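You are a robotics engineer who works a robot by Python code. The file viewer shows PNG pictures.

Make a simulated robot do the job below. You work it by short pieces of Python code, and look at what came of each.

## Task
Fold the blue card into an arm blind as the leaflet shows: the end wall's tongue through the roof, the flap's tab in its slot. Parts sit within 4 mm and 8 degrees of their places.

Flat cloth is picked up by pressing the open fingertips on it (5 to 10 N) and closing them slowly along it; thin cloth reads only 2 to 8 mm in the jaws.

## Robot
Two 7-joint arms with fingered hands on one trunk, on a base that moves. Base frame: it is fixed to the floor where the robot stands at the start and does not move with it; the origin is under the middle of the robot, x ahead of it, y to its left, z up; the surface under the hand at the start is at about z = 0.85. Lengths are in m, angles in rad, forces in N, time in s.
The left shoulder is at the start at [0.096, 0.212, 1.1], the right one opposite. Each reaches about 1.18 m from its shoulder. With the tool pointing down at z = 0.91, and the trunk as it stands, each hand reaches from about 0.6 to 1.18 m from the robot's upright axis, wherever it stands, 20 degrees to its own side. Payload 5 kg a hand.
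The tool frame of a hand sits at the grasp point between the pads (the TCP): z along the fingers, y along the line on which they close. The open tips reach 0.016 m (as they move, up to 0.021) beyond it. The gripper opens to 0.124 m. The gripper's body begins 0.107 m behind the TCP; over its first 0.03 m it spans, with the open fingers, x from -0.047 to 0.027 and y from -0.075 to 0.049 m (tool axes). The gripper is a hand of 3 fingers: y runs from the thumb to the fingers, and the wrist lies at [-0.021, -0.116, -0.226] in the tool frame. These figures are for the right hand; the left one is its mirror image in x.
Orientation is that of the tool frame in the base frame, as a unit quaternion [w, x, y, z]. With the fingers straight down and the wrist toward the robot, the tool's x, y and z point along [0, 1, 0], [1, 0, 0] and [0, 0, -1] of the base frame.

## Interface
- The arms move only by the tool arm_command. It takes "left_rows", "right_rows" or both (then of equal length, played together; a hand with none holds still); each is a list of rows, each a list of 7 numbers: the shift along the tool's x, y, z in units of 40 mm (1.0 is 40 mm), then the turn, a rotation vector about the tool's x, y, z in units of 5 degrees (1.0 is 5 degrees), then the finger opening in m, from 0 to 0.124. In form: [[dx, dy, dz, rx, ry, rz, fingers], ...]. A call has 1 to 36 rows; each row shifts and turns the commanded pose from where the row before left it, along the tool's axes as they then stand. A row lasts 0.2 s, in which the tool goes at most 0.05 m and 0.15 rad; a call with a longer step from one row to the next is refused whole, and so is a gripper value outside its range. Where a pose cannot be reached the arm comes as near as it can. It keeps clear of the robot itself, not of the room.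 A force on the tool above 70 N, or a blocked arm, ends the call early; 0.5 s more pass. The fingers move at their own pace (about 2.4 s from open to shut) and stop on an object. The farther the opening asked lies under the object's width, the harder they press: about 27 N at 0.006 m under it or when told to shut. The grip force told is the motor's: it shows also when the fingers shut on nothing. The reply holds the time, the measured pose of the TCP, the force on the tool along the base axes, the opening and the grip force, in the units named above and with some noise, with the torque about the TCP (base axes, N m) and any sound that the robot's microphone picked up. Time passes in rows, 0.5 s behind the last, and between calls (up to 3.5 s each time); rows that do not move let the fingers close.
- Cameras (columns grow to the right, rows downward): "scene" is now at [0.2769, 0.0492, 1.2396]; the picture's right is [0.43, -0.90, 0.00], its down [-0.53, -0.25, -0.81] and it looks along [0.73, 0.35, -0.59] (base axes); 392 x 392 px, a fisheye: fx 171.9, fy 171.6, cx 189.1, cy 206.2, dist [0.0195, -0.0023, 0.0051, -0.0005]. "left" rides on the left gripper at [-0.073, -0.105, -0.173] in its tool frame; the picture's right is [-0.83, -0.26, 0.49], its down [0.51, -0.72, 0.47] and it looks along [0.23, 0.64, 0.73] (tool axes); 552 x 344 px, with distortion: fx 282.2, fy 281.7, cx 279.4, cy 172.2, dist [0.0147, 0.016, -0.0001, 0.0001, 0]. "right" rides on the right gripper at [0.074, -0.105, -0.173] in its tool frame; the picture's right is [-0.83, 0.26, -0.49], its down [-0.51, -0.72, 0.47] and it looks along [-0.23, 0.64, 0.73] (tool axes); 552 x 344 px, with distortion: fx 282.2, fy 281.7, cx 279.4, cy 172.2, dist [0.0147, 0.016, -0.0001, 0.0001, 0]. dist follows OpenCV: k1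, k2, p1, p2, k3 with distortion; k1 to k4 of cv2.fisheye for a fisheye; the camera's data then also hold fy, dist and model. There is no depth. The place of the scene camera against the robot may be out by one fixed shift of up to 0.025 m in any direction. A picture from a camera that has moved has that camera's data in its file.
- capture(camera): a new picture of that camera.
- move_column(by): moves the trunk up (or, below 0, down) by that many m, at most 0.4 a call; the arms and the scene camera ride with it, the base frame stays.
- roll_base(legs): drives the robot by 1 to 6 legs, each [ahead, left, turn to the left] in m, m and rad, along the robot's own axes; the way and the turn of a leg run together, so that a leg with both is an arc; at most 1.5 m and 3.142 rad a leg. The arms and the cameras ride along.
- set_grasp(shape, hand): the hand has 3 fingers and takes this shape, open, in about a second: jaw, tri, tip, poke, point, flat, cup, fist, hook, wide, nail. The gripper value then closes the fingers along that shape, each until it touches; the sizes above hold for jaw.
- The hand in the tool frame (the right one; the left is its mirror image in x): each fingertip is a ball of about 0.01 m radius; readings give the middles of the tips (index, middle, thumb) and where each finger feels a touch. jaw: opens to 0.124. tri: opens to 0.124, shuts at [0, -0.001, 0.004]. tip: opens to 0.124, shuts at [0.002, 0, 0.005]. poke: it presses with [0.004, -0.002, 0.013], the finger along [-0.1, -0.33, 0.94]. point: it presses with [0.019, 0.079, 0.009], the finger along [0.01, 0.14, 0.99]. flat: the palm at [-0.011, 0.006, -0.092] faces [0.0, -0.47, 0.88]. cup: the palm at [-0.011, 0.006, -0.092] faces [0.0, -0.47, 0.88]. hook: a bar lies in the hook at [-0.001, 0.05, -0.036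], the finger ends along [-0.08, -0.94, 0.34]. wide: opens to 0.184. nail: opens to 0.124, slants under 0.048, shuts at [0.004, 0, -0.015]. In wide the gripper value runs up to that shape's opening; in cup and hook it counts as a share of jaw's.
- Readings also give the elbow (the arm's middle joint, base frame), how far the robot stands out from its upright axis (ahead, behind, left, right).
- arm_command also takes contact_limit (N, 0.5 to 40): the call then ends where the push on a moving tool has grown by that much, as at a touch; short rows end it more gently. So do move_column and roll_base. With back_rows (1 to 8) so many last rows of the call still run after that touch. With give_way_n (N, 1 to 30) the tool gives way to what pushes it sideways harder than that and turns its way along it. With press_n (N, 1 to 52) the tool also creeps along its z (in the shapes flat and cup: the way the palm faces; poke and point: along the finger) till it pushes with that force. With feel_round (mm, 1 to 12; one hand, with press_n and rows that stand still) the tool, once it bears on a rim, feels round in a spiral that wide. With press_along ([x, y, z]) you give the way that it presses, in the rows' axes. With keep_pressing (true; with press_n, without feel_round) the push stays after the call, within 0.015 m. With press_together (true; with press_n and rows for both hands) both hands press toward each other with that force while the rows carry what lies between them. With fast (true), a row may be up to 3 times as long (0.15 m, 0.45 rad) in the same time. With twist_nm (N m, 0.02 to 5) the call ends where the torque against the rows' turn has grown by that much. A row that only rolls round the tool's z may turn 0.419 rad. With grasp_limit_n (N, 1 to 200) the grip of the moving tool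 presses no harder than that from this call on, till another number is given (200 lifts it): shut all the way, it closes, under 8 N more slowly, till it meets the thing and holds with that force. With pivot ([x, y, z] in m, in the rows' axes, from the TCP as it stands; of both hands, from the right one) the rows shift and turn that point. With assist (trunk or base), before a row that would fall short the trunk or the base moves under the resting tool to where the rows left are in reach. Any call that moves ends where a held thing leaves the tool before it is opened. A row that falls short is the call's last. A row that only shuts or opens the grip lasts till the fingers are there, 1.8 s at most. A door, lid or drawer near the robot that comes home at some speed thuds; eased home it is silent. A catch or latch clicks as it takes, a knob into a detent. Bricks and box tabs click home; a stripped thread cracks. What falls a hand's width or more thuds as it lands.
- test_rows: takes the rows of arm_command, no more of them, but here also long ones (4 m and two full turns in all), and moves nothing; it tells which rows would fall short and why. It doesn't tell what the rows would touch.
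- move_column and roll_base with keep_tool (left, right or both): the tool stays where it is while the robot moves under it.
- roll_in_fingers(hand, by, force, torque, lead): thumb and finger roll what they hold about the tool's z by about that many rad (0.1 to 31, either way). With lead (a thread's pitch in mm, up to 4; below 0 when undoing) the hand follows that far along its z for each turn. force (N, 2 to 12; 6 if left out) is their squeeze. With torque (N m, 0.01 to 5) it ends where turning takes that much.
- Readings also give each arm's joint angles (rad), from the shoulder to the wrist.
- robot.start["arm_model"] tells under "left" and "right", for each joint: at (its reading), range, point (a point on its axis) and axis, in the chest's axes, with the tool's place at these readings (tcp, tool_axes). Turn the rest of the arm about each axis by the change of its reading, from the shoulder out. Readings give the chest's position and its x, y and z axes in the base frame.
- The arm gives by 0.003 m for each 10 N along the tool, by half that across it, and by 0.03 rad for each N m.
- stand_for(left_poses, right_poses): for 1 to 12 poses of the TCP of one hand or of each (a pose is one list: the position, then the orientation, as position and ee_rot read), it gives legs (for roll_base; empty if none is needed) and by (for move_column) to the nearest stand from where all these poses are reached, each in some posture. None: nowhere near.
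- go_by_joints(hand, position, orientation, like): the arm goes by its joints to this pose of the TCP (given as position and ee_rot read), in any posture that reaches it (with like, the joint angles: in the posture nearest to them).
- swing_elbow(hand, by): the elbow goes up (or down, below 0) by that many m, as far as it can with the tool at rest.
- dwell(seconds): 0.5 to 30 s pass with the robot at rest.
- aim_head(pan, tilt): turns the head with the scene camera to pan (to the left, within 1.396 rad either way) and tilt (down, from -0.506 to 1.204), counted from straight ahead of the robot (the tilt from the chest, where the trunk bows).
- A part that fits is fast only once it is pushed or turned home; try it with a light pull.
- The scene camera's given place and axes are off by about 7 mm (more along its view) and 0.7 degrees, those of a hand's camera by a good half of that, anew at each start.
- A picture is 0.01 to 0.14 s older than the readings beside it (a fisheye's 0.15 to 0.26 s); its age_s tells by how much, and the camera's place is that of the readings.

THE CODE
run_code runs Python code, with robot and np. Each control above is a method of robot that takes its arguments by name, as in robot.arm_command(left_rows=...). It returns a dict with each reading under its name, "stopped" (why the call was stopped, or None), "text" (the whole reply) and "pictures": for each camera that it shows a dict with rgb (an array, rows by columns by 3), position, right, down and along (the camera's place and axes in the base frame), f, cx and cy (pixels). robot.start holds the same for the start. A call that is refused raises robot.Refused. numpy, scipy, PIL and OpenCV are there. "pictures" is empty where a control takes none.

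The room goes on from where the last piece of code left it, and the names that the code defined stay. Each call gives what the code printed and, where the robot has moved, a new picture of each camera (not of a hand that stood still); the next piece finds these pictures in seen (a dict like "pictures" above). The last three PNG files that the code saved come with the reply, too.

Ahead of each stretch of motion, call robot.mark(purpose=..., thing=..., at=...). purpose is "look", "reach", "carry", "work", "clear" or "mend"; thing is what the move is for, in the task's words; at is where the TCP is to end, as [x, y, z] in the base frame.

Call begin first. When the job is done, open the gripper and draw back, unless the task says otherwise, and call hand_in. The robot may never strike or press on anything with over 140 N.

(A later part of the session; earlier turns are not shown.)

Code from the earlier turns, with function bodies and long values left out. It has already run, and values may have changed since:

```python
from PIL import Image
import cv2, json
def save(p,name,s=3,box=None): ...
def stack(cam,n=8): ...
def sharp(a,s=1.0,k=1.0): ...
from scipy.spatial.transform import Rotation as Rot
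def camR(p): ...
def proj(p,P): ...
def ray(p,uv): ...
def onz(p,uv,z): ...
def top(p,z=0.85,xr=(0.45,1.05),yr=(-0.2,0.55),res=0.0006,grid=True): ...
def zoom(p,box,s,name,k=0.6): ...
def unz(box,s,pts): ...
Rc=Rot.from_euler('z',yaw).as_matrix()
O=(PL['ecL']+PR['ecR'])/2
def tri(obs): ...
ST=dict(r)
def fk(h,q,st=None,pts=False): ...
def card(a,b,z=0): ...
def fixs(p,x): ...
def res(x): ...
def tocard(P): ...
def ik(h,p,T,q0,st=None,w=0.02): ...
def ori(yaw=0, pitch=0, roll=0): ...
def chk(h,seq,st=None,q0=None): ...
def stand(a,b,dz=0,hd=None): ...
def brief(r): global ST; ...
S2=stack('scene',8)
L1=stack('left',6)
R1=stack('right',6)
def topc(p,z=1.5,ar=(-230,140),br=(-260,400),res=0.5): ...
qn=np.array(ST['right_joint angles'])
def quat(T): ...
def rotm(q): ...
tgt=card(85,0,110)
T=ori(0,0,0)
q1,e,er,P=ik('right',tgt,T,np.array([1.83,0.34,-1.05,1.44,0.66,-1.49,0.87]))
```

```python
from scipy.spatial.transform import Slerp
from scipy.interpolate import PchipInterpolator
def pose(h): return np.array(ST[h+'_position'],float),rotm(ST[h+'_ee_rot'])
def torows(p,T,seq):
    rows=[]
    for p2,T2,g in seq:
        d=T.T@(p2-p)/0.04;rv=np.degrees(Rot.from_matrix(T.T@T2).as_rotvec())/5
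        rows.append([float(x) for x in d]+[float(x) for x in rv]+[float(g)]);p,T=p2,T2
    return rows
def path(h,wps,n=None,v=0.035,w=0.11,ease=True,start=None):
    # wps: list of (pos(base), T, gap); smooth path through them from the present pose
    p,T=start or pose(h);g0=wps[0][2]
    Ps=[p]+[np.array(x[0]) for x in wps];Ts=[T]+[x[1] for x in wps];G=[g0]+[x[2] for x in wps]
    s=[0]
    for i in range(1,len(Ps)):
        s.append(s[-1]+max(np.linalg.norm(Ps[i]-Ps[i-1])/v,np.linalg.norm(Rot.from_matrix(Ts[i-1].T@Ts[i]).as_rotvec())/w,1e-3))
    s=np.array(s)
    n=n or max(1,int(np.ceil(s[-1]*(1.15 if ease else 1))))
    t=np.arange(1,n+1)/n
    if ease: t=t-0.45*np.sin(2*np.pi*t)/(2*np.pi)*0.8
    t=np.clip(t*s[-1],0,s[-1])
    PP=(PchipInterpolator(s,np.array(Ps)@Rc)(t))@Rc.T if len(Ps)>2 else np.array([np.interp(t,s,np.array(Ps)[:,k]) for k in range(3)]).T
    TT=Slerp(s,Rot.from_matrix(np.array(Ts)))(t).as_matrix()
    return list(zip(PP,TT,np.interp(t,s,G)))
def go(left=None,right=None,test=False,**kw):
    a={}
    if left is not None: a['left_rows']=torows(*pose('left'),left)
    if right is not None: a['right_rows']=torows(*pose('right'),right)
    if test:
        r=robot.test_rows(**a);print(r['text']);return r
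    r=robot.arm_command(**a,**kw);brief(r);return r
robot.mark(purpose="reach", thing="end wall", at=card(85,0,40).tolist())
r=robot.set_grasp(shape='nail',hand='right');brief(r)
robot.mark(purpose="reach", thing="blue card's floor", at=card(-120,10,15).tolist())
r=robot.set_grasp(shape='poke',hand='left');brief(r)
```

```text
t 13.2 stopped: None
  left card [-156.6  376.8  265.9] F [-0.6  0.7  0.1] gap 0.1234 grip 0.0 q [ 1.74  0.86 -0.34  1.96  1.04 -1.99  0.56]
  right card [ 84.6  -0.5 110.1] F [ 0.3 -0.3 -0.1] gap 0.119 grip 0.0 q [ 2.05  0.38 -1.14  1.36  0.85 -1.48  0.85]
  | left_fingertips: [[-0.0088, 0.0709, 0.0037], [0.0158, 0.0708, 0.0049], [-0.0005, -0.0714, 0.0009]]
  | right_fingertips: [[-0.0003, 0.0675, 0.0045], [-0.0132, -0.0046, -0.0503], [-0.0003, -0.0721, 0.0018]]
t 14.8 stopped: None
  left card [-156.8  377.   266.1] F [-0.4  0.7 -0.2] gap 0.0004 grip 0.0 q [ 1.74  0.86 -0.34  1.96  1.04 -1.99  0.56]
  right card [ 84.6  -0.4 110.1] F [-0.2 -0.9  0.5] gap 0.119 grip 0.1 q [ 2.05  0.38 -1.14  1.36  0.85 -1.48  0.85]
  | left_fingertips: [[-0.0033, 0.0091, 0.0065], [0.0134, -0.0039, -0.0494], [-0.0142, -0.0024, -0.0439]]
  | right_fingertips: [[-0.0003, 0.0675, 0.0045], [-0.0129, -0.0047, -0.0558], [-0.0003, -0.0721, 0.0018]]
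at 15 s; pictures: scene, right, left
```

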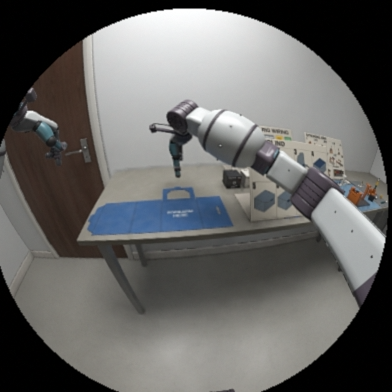

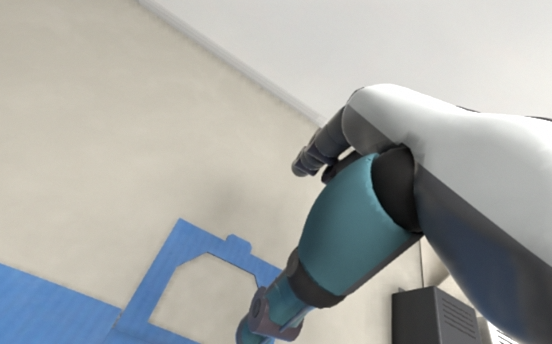

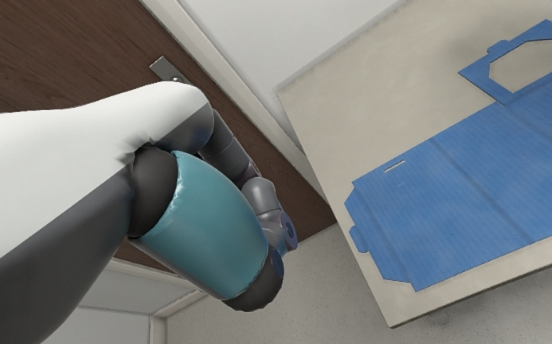

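```python
def caps(h,shape,g=0.04):
    m=np.array([1 if h=='right' else -1,1,1])
    C=[]
    def add(a,b,r): C.append((np.array(a)*m,np.array(b)*m,r))
    add((0.008,0.03,-0.11),(0.0,-0.055,-0.125),0.022);add((-0.025,0.03,-0.11),(-0.025,-0.055,-0.125),0.022)
    add((-0.01,-0.04,-0.14),(-0.021,-0.116,-0.226),0.042)
    add((0.074,-0.105,-0.173),(0.074,-0.105,-0.174),0.025);add((0.074,-0.105,-0.173),(0.01,-0.09,-0.18),0.008)
    if shape=='poke':
        add((0.0033,0.0091,0.0055),(0.013,0.04,-0.087),0.011)
        add((-0.0134,-0.004,-0.05),(-0.016,0.035,-0.06),0.011);add((-0.016,0.035,-0.06),(-0.016,0.035,-0.1),0.012)
        add((0.014,-0.002,-0.044),(0.008,-0.052,-0.06),0.013);add((0.008,-0.052,-0.06),(0,-0.05,-0.12),0.018)
    else:
        y=g/2+0.01
        add((0,y,-0.005),(0.005,y*0.6+0.035,-0.04),0.011);add((0.005,y*0.6+0.035,-0.04),(0.012,0.035,-0.095),0.012)
        add((-0.013,-0.004,-0.055),(-0.016,0.035,-0.06),0.011)
        add((0,-y,-0.005),(0,-y*0.5-0.04,-0.05),0.012);add((0,-y*0.5-0.04,-0.05),(0,-0.05,-0.12),0.018)
    return C
def spheres(C,p,T,n=7):
    out=[]
    for a,b,r in C:
        for t in np.linspace(0,1,n): out.append(np.r_[p+T@(a+(b-a)*t),r])
    return np.array(out)
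def sdist(A,B): return (np.linalg.norm(A[:,None,:3]-B[None,:,:3],axis=2)-A[:,None,3]-B[None,:,3]).min()
TIPL=np.array([-0.0033,0.0091,0.0065])
def attip(c,T,tip): return card(*c)-T@tip
for ha,hb in [(-130,15),(-145,20)]:
  for o in [(-35,30,0),(-35,40,0),(-60,40,0),(-20,35,-25),(-40,35,-20),(-10,30,-35)]:
    T=ori(*o);p=attip((ha,hb,11.5),T,TIPL);SL=spheres(caps('left','poke'),p,T)
    ds=[]
    for ry in [0,30]:
        TR=ori(ry,0,0);th=np.radians(120)
        ds.append(sdist(SL,spheres(caps('right','nail'),attip((100*np.cos(th)+9,0,100*np.sin(th)+5),TR,np.array([0,0.03,-0.005])),TR)))
    TR=ori(45,0,0);ds.append(sdist(SL,spheres(caps('right','nail'),attip((-170,-82,92),TR,np.array([0,-0.03,-0.005])),TR)))
    cs=tocard(SL[:,:3]);on=cs[:,0]>-215-SL[:,3]*1000;low=(cs[:,2]-SL[:,3]*1000);low[35:42]=999
    q,e,er,P=ik('left',p,T,np.array(ST['left_joint angles']))
    print((ha,hb),o,np.round(np.array(ds)*1000),'low %.0f'%low[on].min(),'cam',np.round(tocard(p+T@[-0.073,-0.105,-0.173])),np.round((T@[0.23,0.64,0.73])@Rc,2),np.round(q,2))
```

```text
(-130, 15) (-35, 30, 0) [14. 48. 34.] low 21 cam [-324.   66.  110.] [ 0.88 -0.34 -0.31] [ 1.22  0.58 -0.65  2.19  0.51 -1.07  0.43]
(-130, 15) (-35, 40, 0) [30. 60. 49.] low 5 cam [-336.   74.   76.] [ 0.92 -0.36 -0.15] [ 1.07  0.56 -0.57  2.21  0.41 -0.87  0.39]
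(-130, 15) (-60, 40, 0) [28. 58. 55.] low 5 cam [-292.  156.   76.] [ 0.68 -0.72 -0.15] [ 1.07  0.47 -0.37  2.01  1.23 -0.93 -0.42]
(-130, 15) (-20, 35, -25) [38. 63. 61.] low 13 cam [-324.   55.  115.] [ 0.92 -0.22 -0.31] [ 1.    0.43 -0.49  2.23  0.29 -1.03  0.81]
(-130, 15) (-40, 35, -20) [32. 59. 55.] low 13 cam [-305.  112.  112.] [ 0.81 -0.5  -0.3 ] [ 1.06  0.5  -0.43  2.11  0.84 -0.92  0.32]
(-130, 15) (-10, 30, -35) [42. 68. 67.] low 18 cam [-316.   47.  132.] [ 0.91 -0.15 -0.39] [ 0.98  0.39 -0.48  2.24  0.21 -1.12  1.03]
(-145, 20) (-35, 30, 0) [26. 60. 47.] low 21 cam [-339.   71.  110.] [ 0.88 -0.34 -0.31] [ 1.2   0.6  -0.64  2.23  0.51 -1.08  0.45]
(-145, 20) (-35, 40, 0) [43. 73. 60.] low 5 cam [-351.   79.   76.] [ 0.92 -0.36 -0.15] [ 1.05  0.57 -0.56  2.25  0.4  -0.88  0.4 ]
(-145, 20) (-60, 40, 0) [40. 69. 64.] low 5 cam [-307.  161.   76.] [ 0.68 -0.72 -0.15] [ 1.05  0.49 -0.36  2.05  1.22 -0.93 -0.41]
(-145, 20) (-20, 35, -25) [48. 76. 68.] low 13 cam [-339.   60.  115.] [ 0.92 -0.22 -0.31] [ 0.97  0.45 -0.48  2.27  0.29 -1.04  0.81]
(-145, 20) (-40, 35, -20) [41. 71. 64.] low 13 cam [-320.  117.  112.] [ 0.81 -0.5  -0.3 ] [ 1.03  0.51 -0.41  2.15  0.83 -0.92  0.33]
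(-145, 20) (-10, 30, -35) [54. 78. 73.] low 18 cam [-331.   52.  132.] [ 0.91 -0.15 -0.39] [ 0.96  0.4  -0.47  2.28  0.21 -1.13  1.03]
at 15 s; pictures: none, as the robot has not moved
```

```python
TH=ori(-30,33,-22);HOLD=(-135,15)
pl=attip((HOLD[0],HOLD[1],11.5+10),TH,TIPL)
sl=path('left',[(attip((-140,70,85),ori(-27,29,-19),TIPL),ori(-27,29,-19),0),(pl,TH,0)],v=0.035)
n=len(sl);print(n)
sr=path('right',[(card(92,0,22),ori(0,0,0),0.045)],n=n)
go(sl,sr,test=True)
robot.mark(purpose="reach", thing="blue card's floor and end wall", at=pl.tolist())
r=go(sl,sr)
L2=stack('left',4);R2=stack('right',4);save(L2,'a.png',2.5);save(R2,'b.png',2.5)
```

```text
15
every row is in reach
left fingertips at the last pose, as now bent (base frame): [[0.619, 0.056, 0.871], [0.612, 0.106, 0.902], [0.596, 0.084, 0.909]]
right fingertips at the last pose, as now bent (base frame): [[0.901, -0.035, 0.868], [0.828, -0.029, 0.928], [0.767, 0.001, 0.87]]
t 18.4 stopped: None
  left card [-142.8   22.7   18.7] F [-0.2 -0.3  0.2] gap 0.0004 grip 0.1 q [ 1.13  0.6  -0.58  2.18  0.56 -0.93  0.73]
  right card [91.1  0.1 21.5] F [-0.3  0.1 -0.3] gap 0.0441 grip 0.1 q [ 1.94  0.38 -1.18  1.35  0.78 -1.38  0.86]
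  | left_fingertips: [[-0.0051, 0.0008, 0.0036], [0.0129, -0.0052, -0.0564], [-0.0084, -0.0046, -0.0496]]
  | right_fingertips: [[0.0027, 0.0318, -0.0149], [-0.0132, -0.0049, -0.0565], [0.0022, -0.0329, -0.0157]]
  | left joints allow a turn about the tool's z of: [3.84, -1.396]
  | right joints allow a turn about the tool's z of: [1.745, -1.745]
at 18 s; pictures: scene, right, left, a.png, b.png
```

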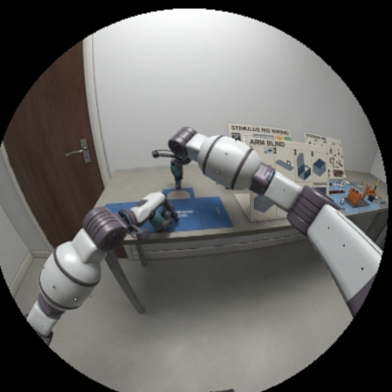

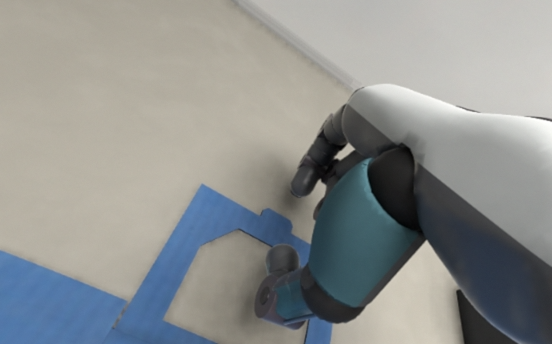

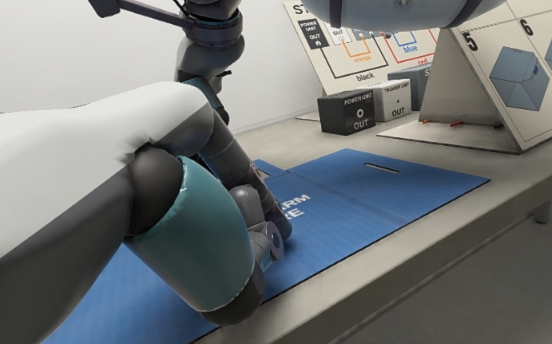

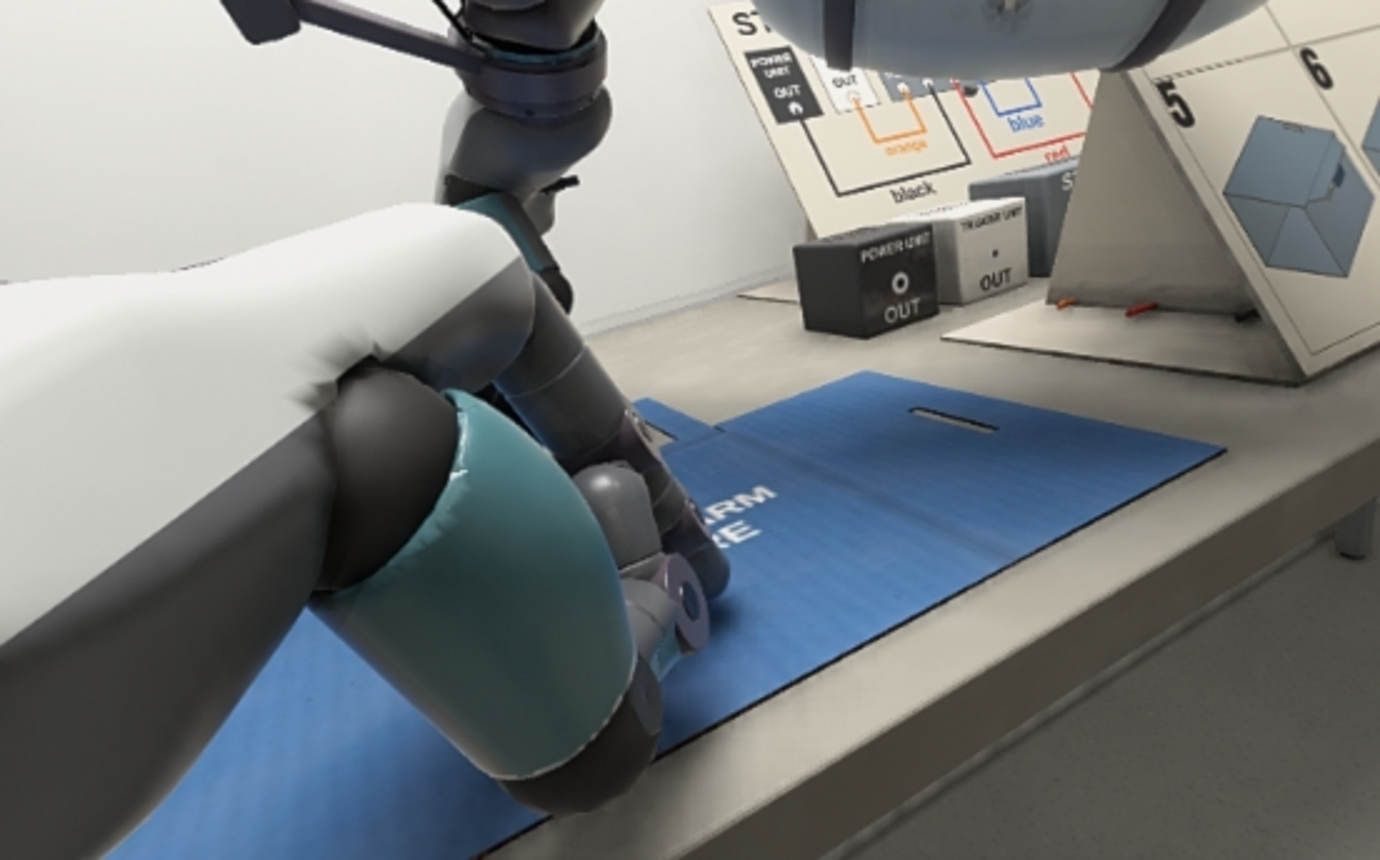

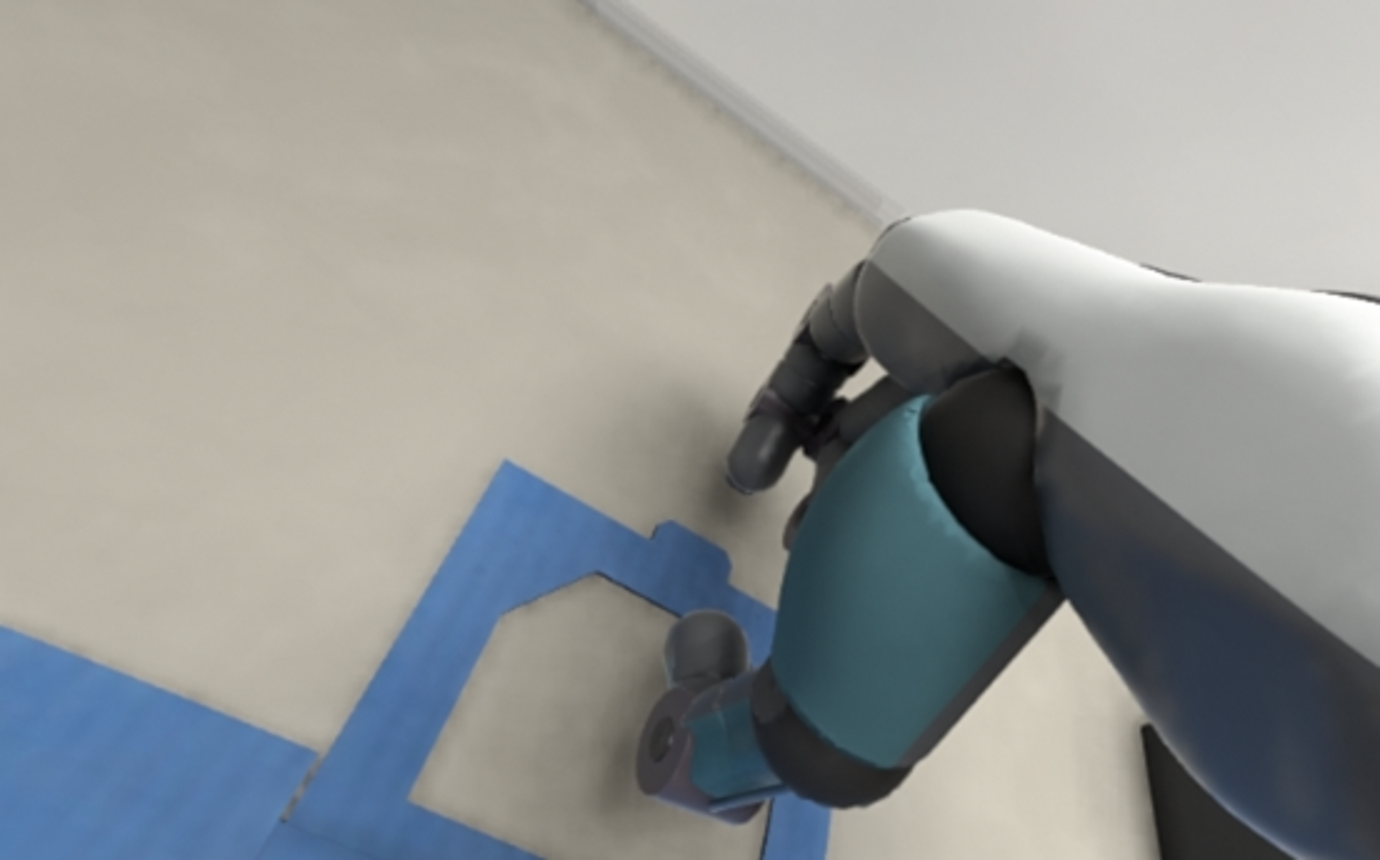

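```python
def lin(h,dc,n,g,T2=None):
    p,T=pose(h);return path(h,[(p+Rc@np.array(dc,float)/1000,T if T2 is None else T2,g)],n=n,ease=False)
def downax(h): return [float(x) for x in pose(h)[1].T@[0,0,-1]]
def tips(h):
    p,T=pose(h);return np.round(tocard(p+np.array(ST[h+'_fingertips'])@T.T),1)
print(tips('left'),tips('right'))
robot.mark(purpose="work", thing="blue card's floor (hold down)", at=(pose('left')[0]-[0,0,0.009]).tolist())
r=go(left=lin('left',(0,0,-7),3,0)+[lin('left',(0,0,-7),3,0)[-1]]*3,press_n=8,press_along=downax('left'),keep_pressing=True)
print(tips('left'))
robot.mark(purpose="reach", thing="end wall", at=card(91,0,-4).tolist())
r=go(right=lin('right',(0,0,-30),8,0.045),contact_limit=2.5)
print(tips('right'))
R3=stack('right',4);zoom(R3,(220,140,360,300),7,'a.png')
```

```text
[[-143.4   16.4   18.2]
 [-158.8   65.1   55. ]
 [-166.    44.2   58.1]] [[122.8   2.9  36.4]
 [ 86.1 -13.2  78. ]
 [ 58.1   2.1  37.2]]
t 20.1 stopped: None
  left card [-144.1   24.1   10.4] F [-1.  0. 10.] gap 0.0004 grip 0.0 q [ 1.11  0.6  -0.58  2.18  0.56 -0.9   0.72]
  right card [92.5  0.4 22.3] F [0.2 0.4 0.3] gap 0.0441 grip 0.0 q [ 1.94  0.38 -1.18  1.34  0.78 -1.38  0.86]
  | left_mean force: [-0.5, 1.19, 10.12]
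  | left_still pressing with: 8
  | left_fingertips: [[-0.0048, 0.0026, 0.0035], [0.0129, -0.0052, -0.0564], [-0.0088, -0.0032, -0.0503]]
  | left_touch: [[0.0033, 0.0043, 0.0125], -, -]
  | right_mean force: [-0.06, -0.05, 0.07]
  | right_fingertips: [[0.0027, 0.0318, -0.0149], [-0.0132, -0.0049, -0.0565], [0.0022, -0.0329, -0.0157]]
  | left joints allow a turn about the tool's z of: [3.84, -1.396]
[[-143.    17.7   10.8]
 [-160.3   66.7   46.4]
 [-166.8   45.5   50.9]]
t 22.5 stopped: stopped in row 8 (right hand): the force on the tool changed by as much as was asked; the commanded pose now lies on the row's line, as far along as the tool got
  left card [-143.6   24.1   10.7] F [ 1.9 -0.9  8.4] gap 0.0004 grip 0.0 q [ 1.11  0.6  -0.58  2.18  0.56 -0.9   0.72]
  right card [92.5  1.1 -4. ] F [ 0.5 -0.5  1.6] gap 0.0445 grip 0.0 q [ 1.91  0.38 -1.18  1.34  0.76 -1.35  0.87]
  | left_still pressing with: 8
  | left_fingertips: [[-0.0044, 0.0003, 0.0044], [0.0129, -0.0052, -0.0564], [-0.0088, -0.0032, -0.0503]]
  | left_touch: [[0.0028, 0.0035, 0.0126], -, -]
  | right_fingertips: [[0.0027, 0.0318, -0.0149], [-0.0132, -0.0049, -0.0565], [0.0022, -0.0329, -0.0157]]
  | right_touch: [[0.0077, 0.0268, -0.0049], -, -]
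  | right joints allow a turn about the tool's z of: [1.745, -1.745]
  | stopped in row 8 (right hand): the force on the tool changed by as much as was asked; the commanded pose now lies on the row's line, as far along as the tool got
[[124.3   4.   11. ]
 [ 87.6 -12.1  52.5]
 [ 59.6   3.1  11.6]]
at 22 s; pictures: scene, right, left, a.png
```

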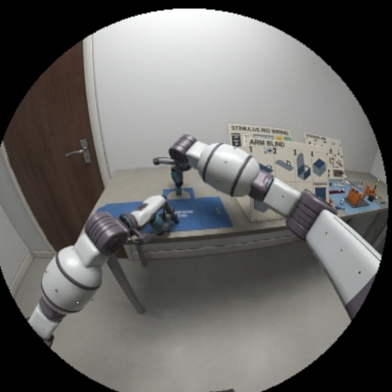

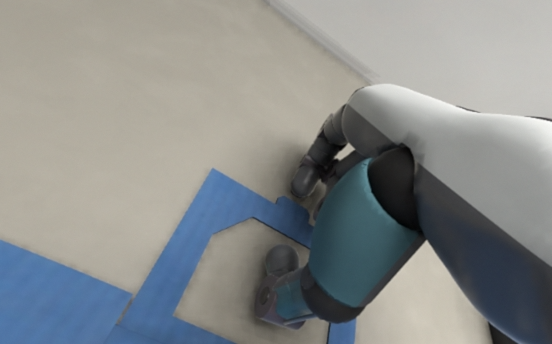

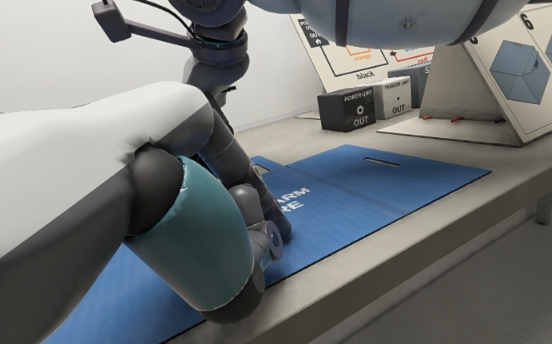

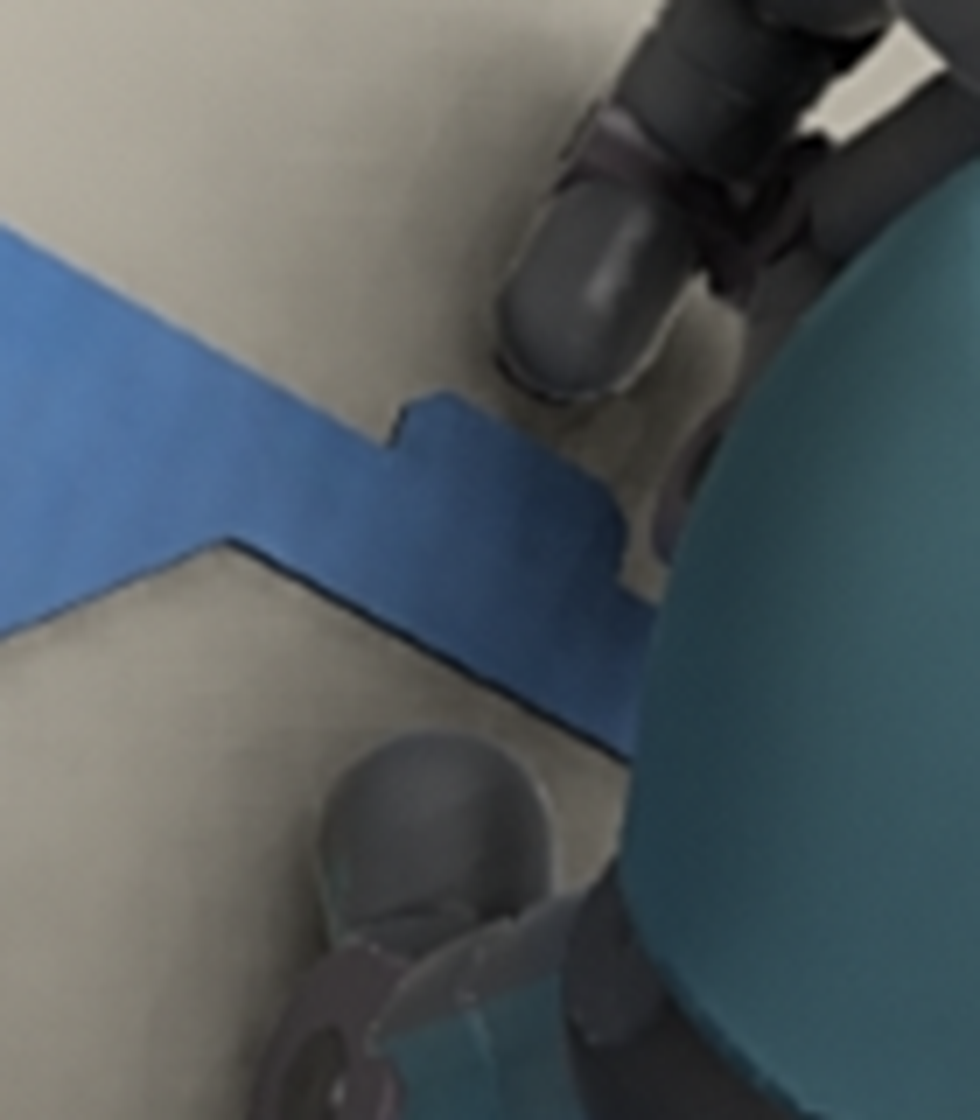

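```python
robot.mark(purpose="work", thing="end wall (nails under its top bar)", at=card(97,0,-4).tolist())
p,T=pose('right')
seq=[(p+Rc@np.array([0.0015*min(i+1,3),-0.0005*min(i+1,3),0]),T,0.0) for i in range(7)]
r=go(right=seq,press_n=3,grasp_limit_n=5)
print(tips('right'))
R3=stack('right',4);zoom(R3,(220,140,360,300),7,'a.png')
```

```text
t 24.4 stopped: None
  left card [-143.3   22.6   10.4] F [ 0.3 -1.7  8.6] gap 0.0004 grip 0.1 q [ 1.11  0.6  -0.58  2.18  0.56 -0.9   0.72]
  right card [95.7 -0.4 -4. ] F [ 0.1 -0.7  0.4] gap 0.0253 grip 4.8 q [ 1.91  0.38 -1.18  1.32  0.76 -1.34  0.86]
  | left_mean force: [1.37, -1.24, 8.61]
  | left_still pressing with: 8
  | left_fingertips: [[-0.0044, 0.0003, 0.0044], [0.0129, -0.0052, -0.0564], [-0.0088, -0.0032, -0.0503]]
  | left_touch: [[0.0029, 0.0028, 0.0132], -, -]
  | right_mean force: [0.04, 0.05, 0.43]
  | right_fingertips: [[0.0055, 0.0221, -0.0155], [-0.0134, -0.0056, -0.061], [0.0036, -0.022, -0.0162]]
  | right_touch: [[-0.001, 0.0164, -0.0062], -, [-0.0019, -0.0141, -0.0073]]
  | right joints allow a turn about the tool's z of: [1.745, -1.745]
[[117.8   5.3  11.5]
 [ 90.2 -13.7  57. ]
 [ 73.7   3.1  12.2]]
at 24 s; pictures: scene, right, a.png
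```

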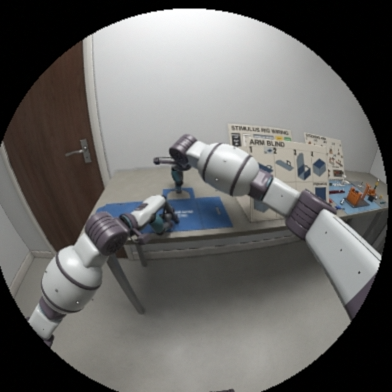

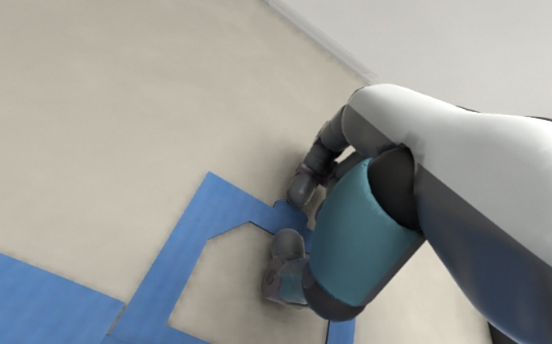

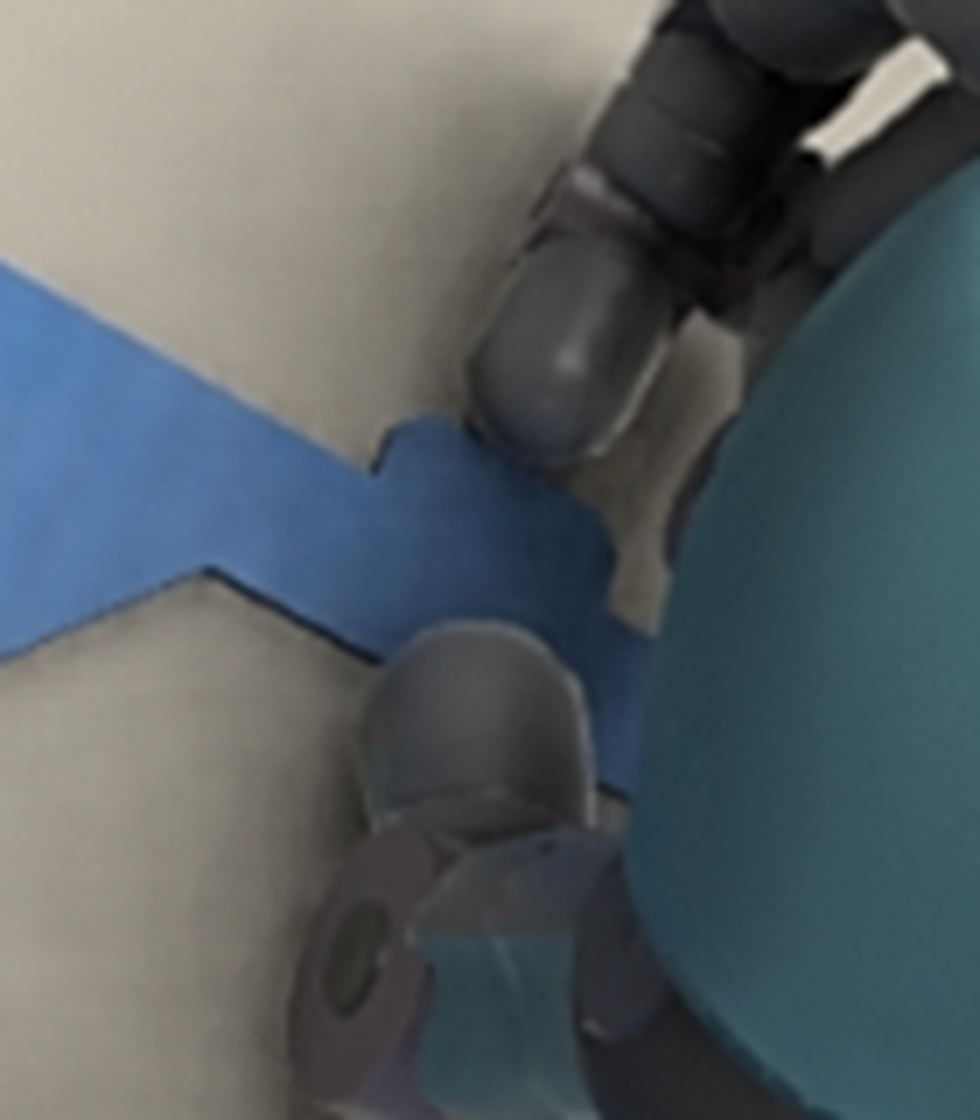

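```python
GP=np.array([0,0.001,-0.0068])
p,T=pose('right');g0=tocard(p+T@GP);print(g0)
HE=np.array([-2,0,1.5]);RE=np.hypot(g0[0]-HE[0],g0[2]-HE[2])
def earc(th,rad,pitch,yawd=0,b=g0[1],gp=GP):
    t=np.radians(th);T=ori(yawd,pitch,0);return attip((HE[0]+rad*np.cos(t),b,HE[2]+rad*np.sin(t)),T,gp),T
SLh=spheres(caps('left','poke'),*pose('left'))
for th,pi in [(20,15),(35,22),(50,25),(50,35),(60,30)]:
    print(th,pi,round(1000*sdist(SLh,spheres(caps('right','nail',0.025),*earc(th,RE,pi)))))
seq=[earc(th,RE,th*0.8)+(0.0,) for th in [2.5,5.5,9,13,17,20]]
robot.mark(purpose="work", thing="end wall (fold up)", at=seq[-1][0].tolist())
r=go(right=seq+[seq[-1]]*2)
R3=stack('right',4);save(R3,'a.png',2.5)
```

```text
[96.74051385 -0.36935315  2.80033848]
20 15 65
35 22 49
50 25 40
50 35 7
60 30 24
t 26.5 stopped: stopped in row 8 (right hand): the held thing left the tool; the commanded pose is now the measured one
  left card [-142.1   23.8   13.6] F [ 3.8 -1.1 10.7] gap 0.0004 grip 0.1 q [ 1.11  0.6  -0.58  2.18  0.56 -0.9   0.72]
  right card [91.4 -1.1 29.5] F [-0.3 -0.7 -0.5] gap 0.0151 grip 0.1 q [ 1.87  0.46 -1.19  1.54  0.5  -1.27  1.03]
  | left_mean force: [2.05, -1.02, 8.19]
  | left_still pressing with: 8
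  | left_fingertips: [[-0.0051, -0.0041, 0.0029], [0.0129, -0.0052, -0.0564], [-0.0088, -0.0032, -0.0503]]
  | left_touch: [[0.0026, -0.0025, 0.0122], -, -]
  | right_mean force: [-0.74, 0.34, 0.43]
  | right_fingertips: [[0.0055, 0.0166, -0.0143], [-0.0122, -0.0035, -0.0569], [0.0028, -0.0183, -0.0168]]
  | right joints allow a turn about the tool's z of: [2.443, -2.618]
  | stopped in row 8 (right hand): the held thing left the tool; the commanded pose is now the measured one
at 27 s; pictures: scene, right, a.png
```

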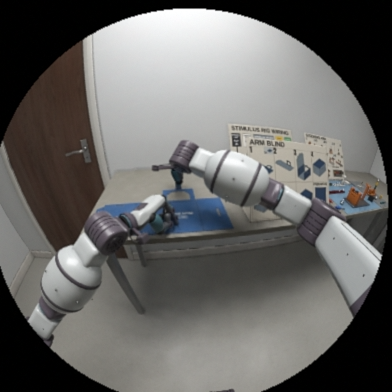

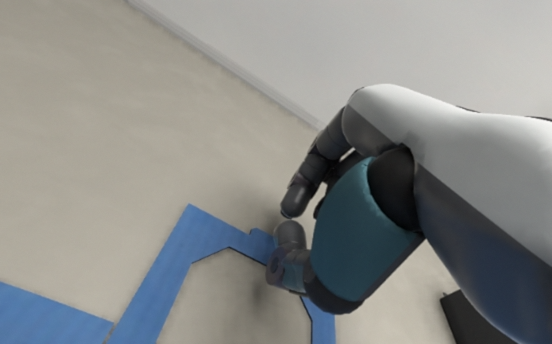

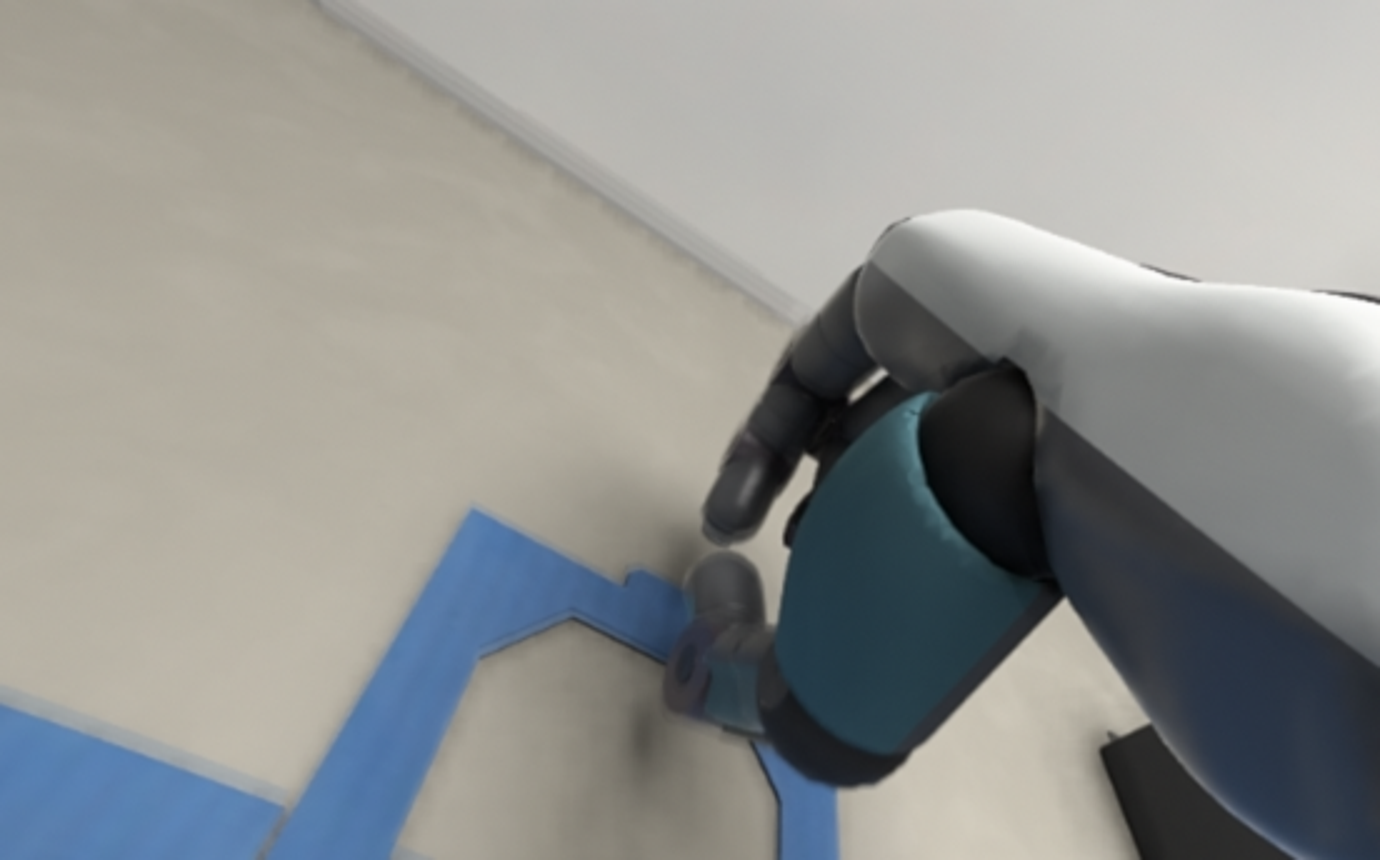

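```python
SLIP=seen['right']
# ---- card model: panels as polygons in flat coordinates (a,b), top face at z=TK
TK=2.0
POLY=dict(
 floor=[[(-182,-70),(-2,-70),(-2,70),(-182,70)]],
 end=[[(-2,68.3),(101,68.3),(101,15),(108,15),(112,11.5),(112,-11.5),(108,-15),(101,-15),(101,-68.3),(-2,-68.3)],[(9.5,48),(58,48),(82.3,28),(82.3,-28),(58,-48),(9.5,-48)]],
 rw=[[(12,-70),(12,-172.5),(-182,-172.5),(-182,-70)],[(-60.5,-138.5),(-60.5,-146.5),(-110,-146.5),(-110,-138.5)]],
 lw=[[(12,70),(12,175.5),(-182,175.5),(-182,70)]],
 roof=[[(12,175.5),(12,320),(-182,320),(-182,175.5)],[(2,228.5),(2,264.5),(-4,264.5),(-4,228.5)]],
 flap=[[(-1,320),(-18,349.5),(-152,349.5),(-169,320)]],
 tab=[[(-61.5,349.5),(-61.5,358),(-67,364),(-103,364),(-108.5,358),(-108.5,349.5)]])
HINGE=dict(end=('floor',(-2,0),(0,-1,0)),rw=('floor',(0,-70),(-1,0,0)),lw=('floor',(0,70),(1,0,0)),roof=('lw',(0,175.5),(1,0,0)),flap=('roof',(0,320),(1,0,0)),tab=('flap',(0,349.5),(1,0,0)))
HZ=1.0
X0=dict(da=0,db=0,dz=0,yaw=0,pitch=0,roll=0,end=0,rw=0,lw=0,roof=0,flap=0,tab=0)
def frames(X):
    R=Rot.from_euler('zyx',[X['yaw'],-X['pitch'],X['roll']],degrees=True).as_matrix();c=np.array([-90,0,0.])
    F={'floor':(R,c-R@c+[X['da'],X['db'],X['dz']])}
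    for k,(par,pt,ax) in HINGE.items():
        Rh=Rot.from_rotvec(np.array(ax)*np.radians(X[k])).as_matrix();h=np.array([pt[0],pt[1],HZ]);Rp_,tp=F[par]
        F[k]=(Rp_@Rh,tp+Rp_@(h-Rh@h))
    return F
def mpt(X,k,a,b,z=HZ,F=None):
    R,t=(F or frames(X))[k];return R@np.array([a,b,z],float)+t
def tobase(c): return np.asarray(c,float)/1000@Rc.T+O*[1,1,0]+[0,0,0.85]
def overlay(p,X,name,box=None,s=2.5,keys=None,marks=[]):
    box=box or (0,0,p['rgb'].shape[1],p['rgb'].shape[0])
    im=Image.fromarray(sharp(p.get('f32',p['rgb']),1,0.5)).crop(box);im=np.array(im.resize((int(im.width*s),int(im.height*s)),Image.BICUBIC))
    F=frames(X)
    def px(c): return (proj(p,tobase(c))-box[:2]+0.5)*s-0.5
    for k in (keys if keys is not None else POLY):
        for poly in POLY[k]:
            for i in range(len(poly)):
                A=mpt(X,k,*poly[i],F=F);B=mpt(X,k,*poly[(i+1)%len(poly)],F=F);n=max(2,int(np.linalg.norm(B-A)/3))
                for u in px(A+(B-A)*np.linspace(0,1,n)[:,None]):
                    if np.all(np.isfinite(u)) and abs(u).max()<5000: cv2.circle(im,(int(round(u[0]*4)),int(round(u[1]*4))),4,(255,40,0),-1,cv2.LINE_AA,2)
    for m in marks:
        u=px(np.array(m,float));cv2.drawMarker(im,(int(u[0]),int(u[1])),(0,255,0),0,10,1)
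    Image.fromarray(im).save(name)
R3=stack('right',4);L3=stack('left',4)
r=robot.capture(camera='left');print(r['text'])
overlay(SLIP,X0,'a.png',(0,170,400,344),3.3);overlay(R3,X0,'b.png',(0,170,400,344),3.3);overlay(L3,X0,'c.png')
```

```text
taken
at 27 s; pictures: a.png, b.png, c.png
```

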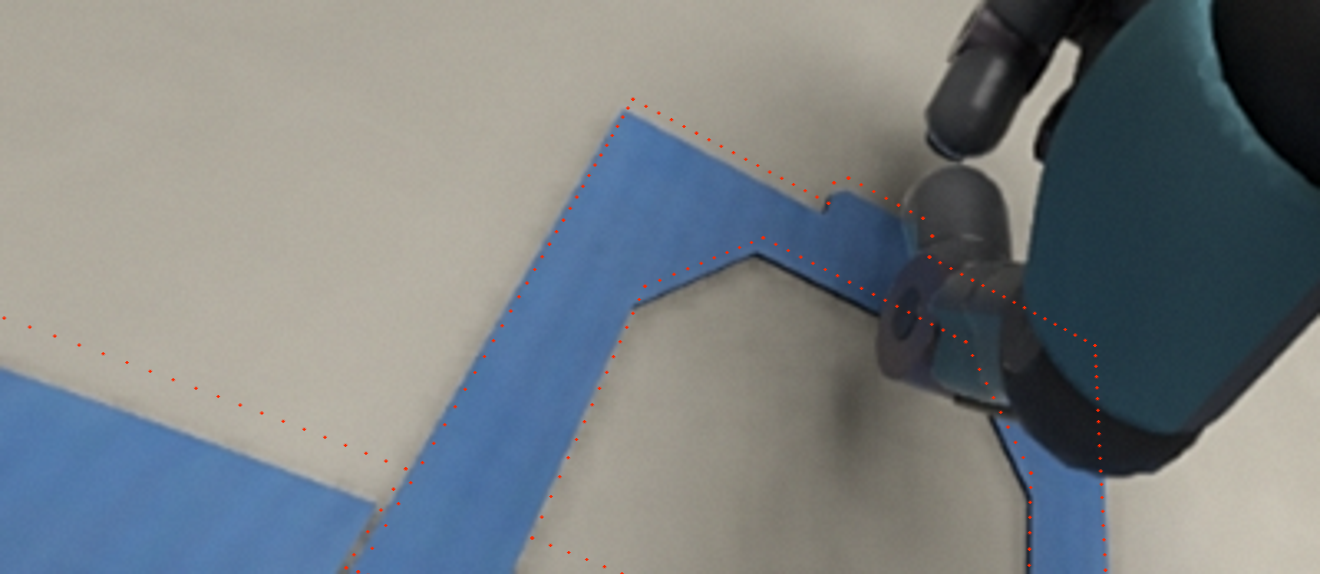

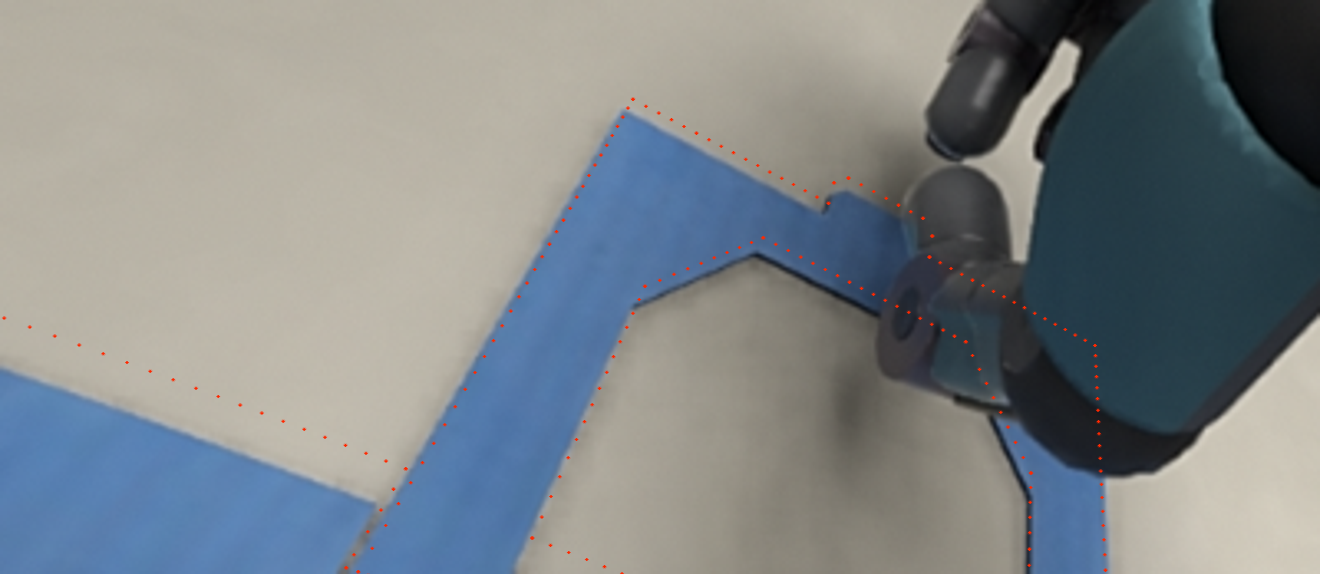

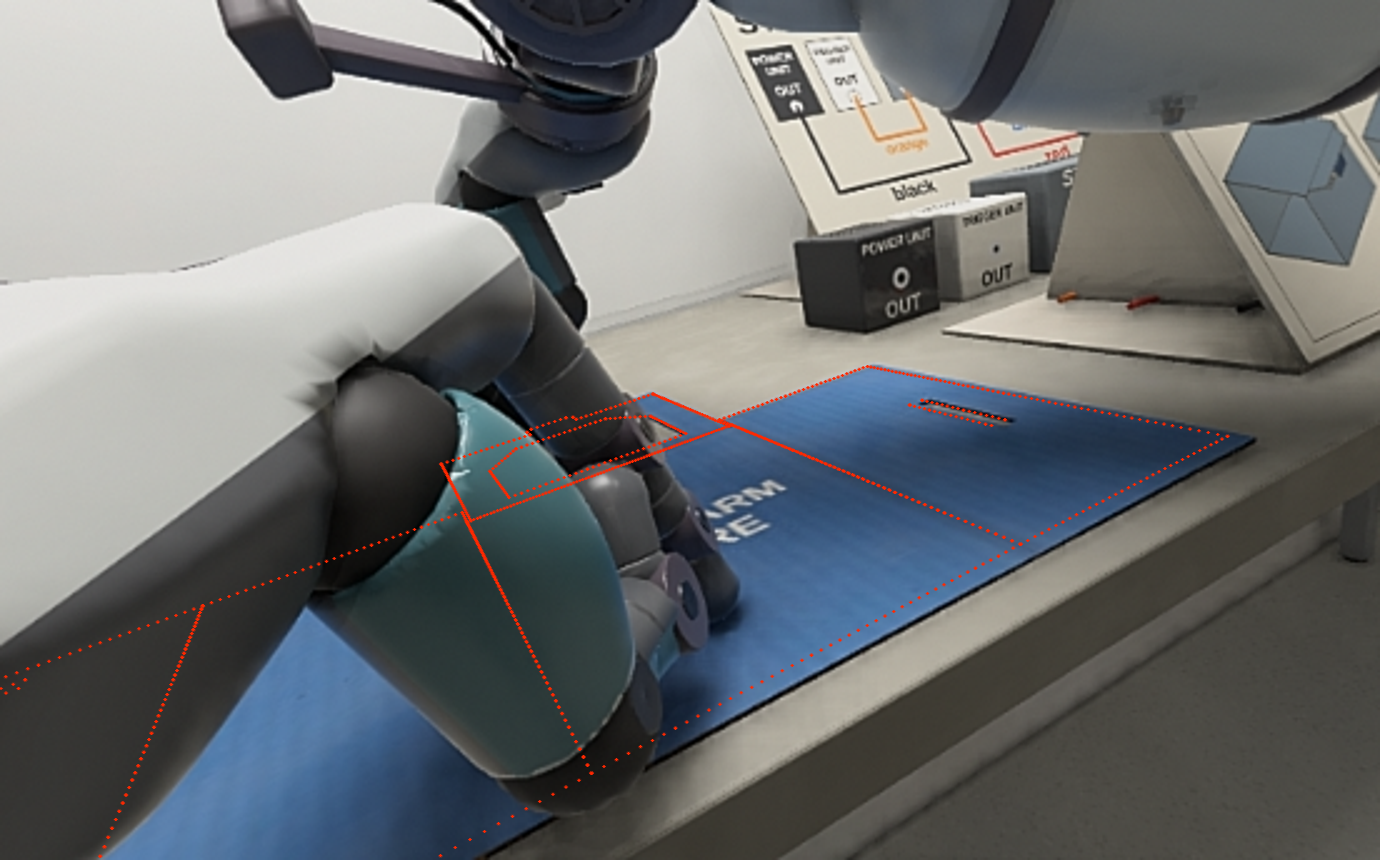

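```python
from scipy.ndimage import map_coordinates
from matplotlib.path import Path as MP
```

```text
Traceback (most recent call last):
  File "code21", line 3, in <module>
    from matplotlib.path import Path as MP
ModuleNotFoundError: No module named 'matplotlib'
at 27 s; pictures: none, as the robot has not moved
```

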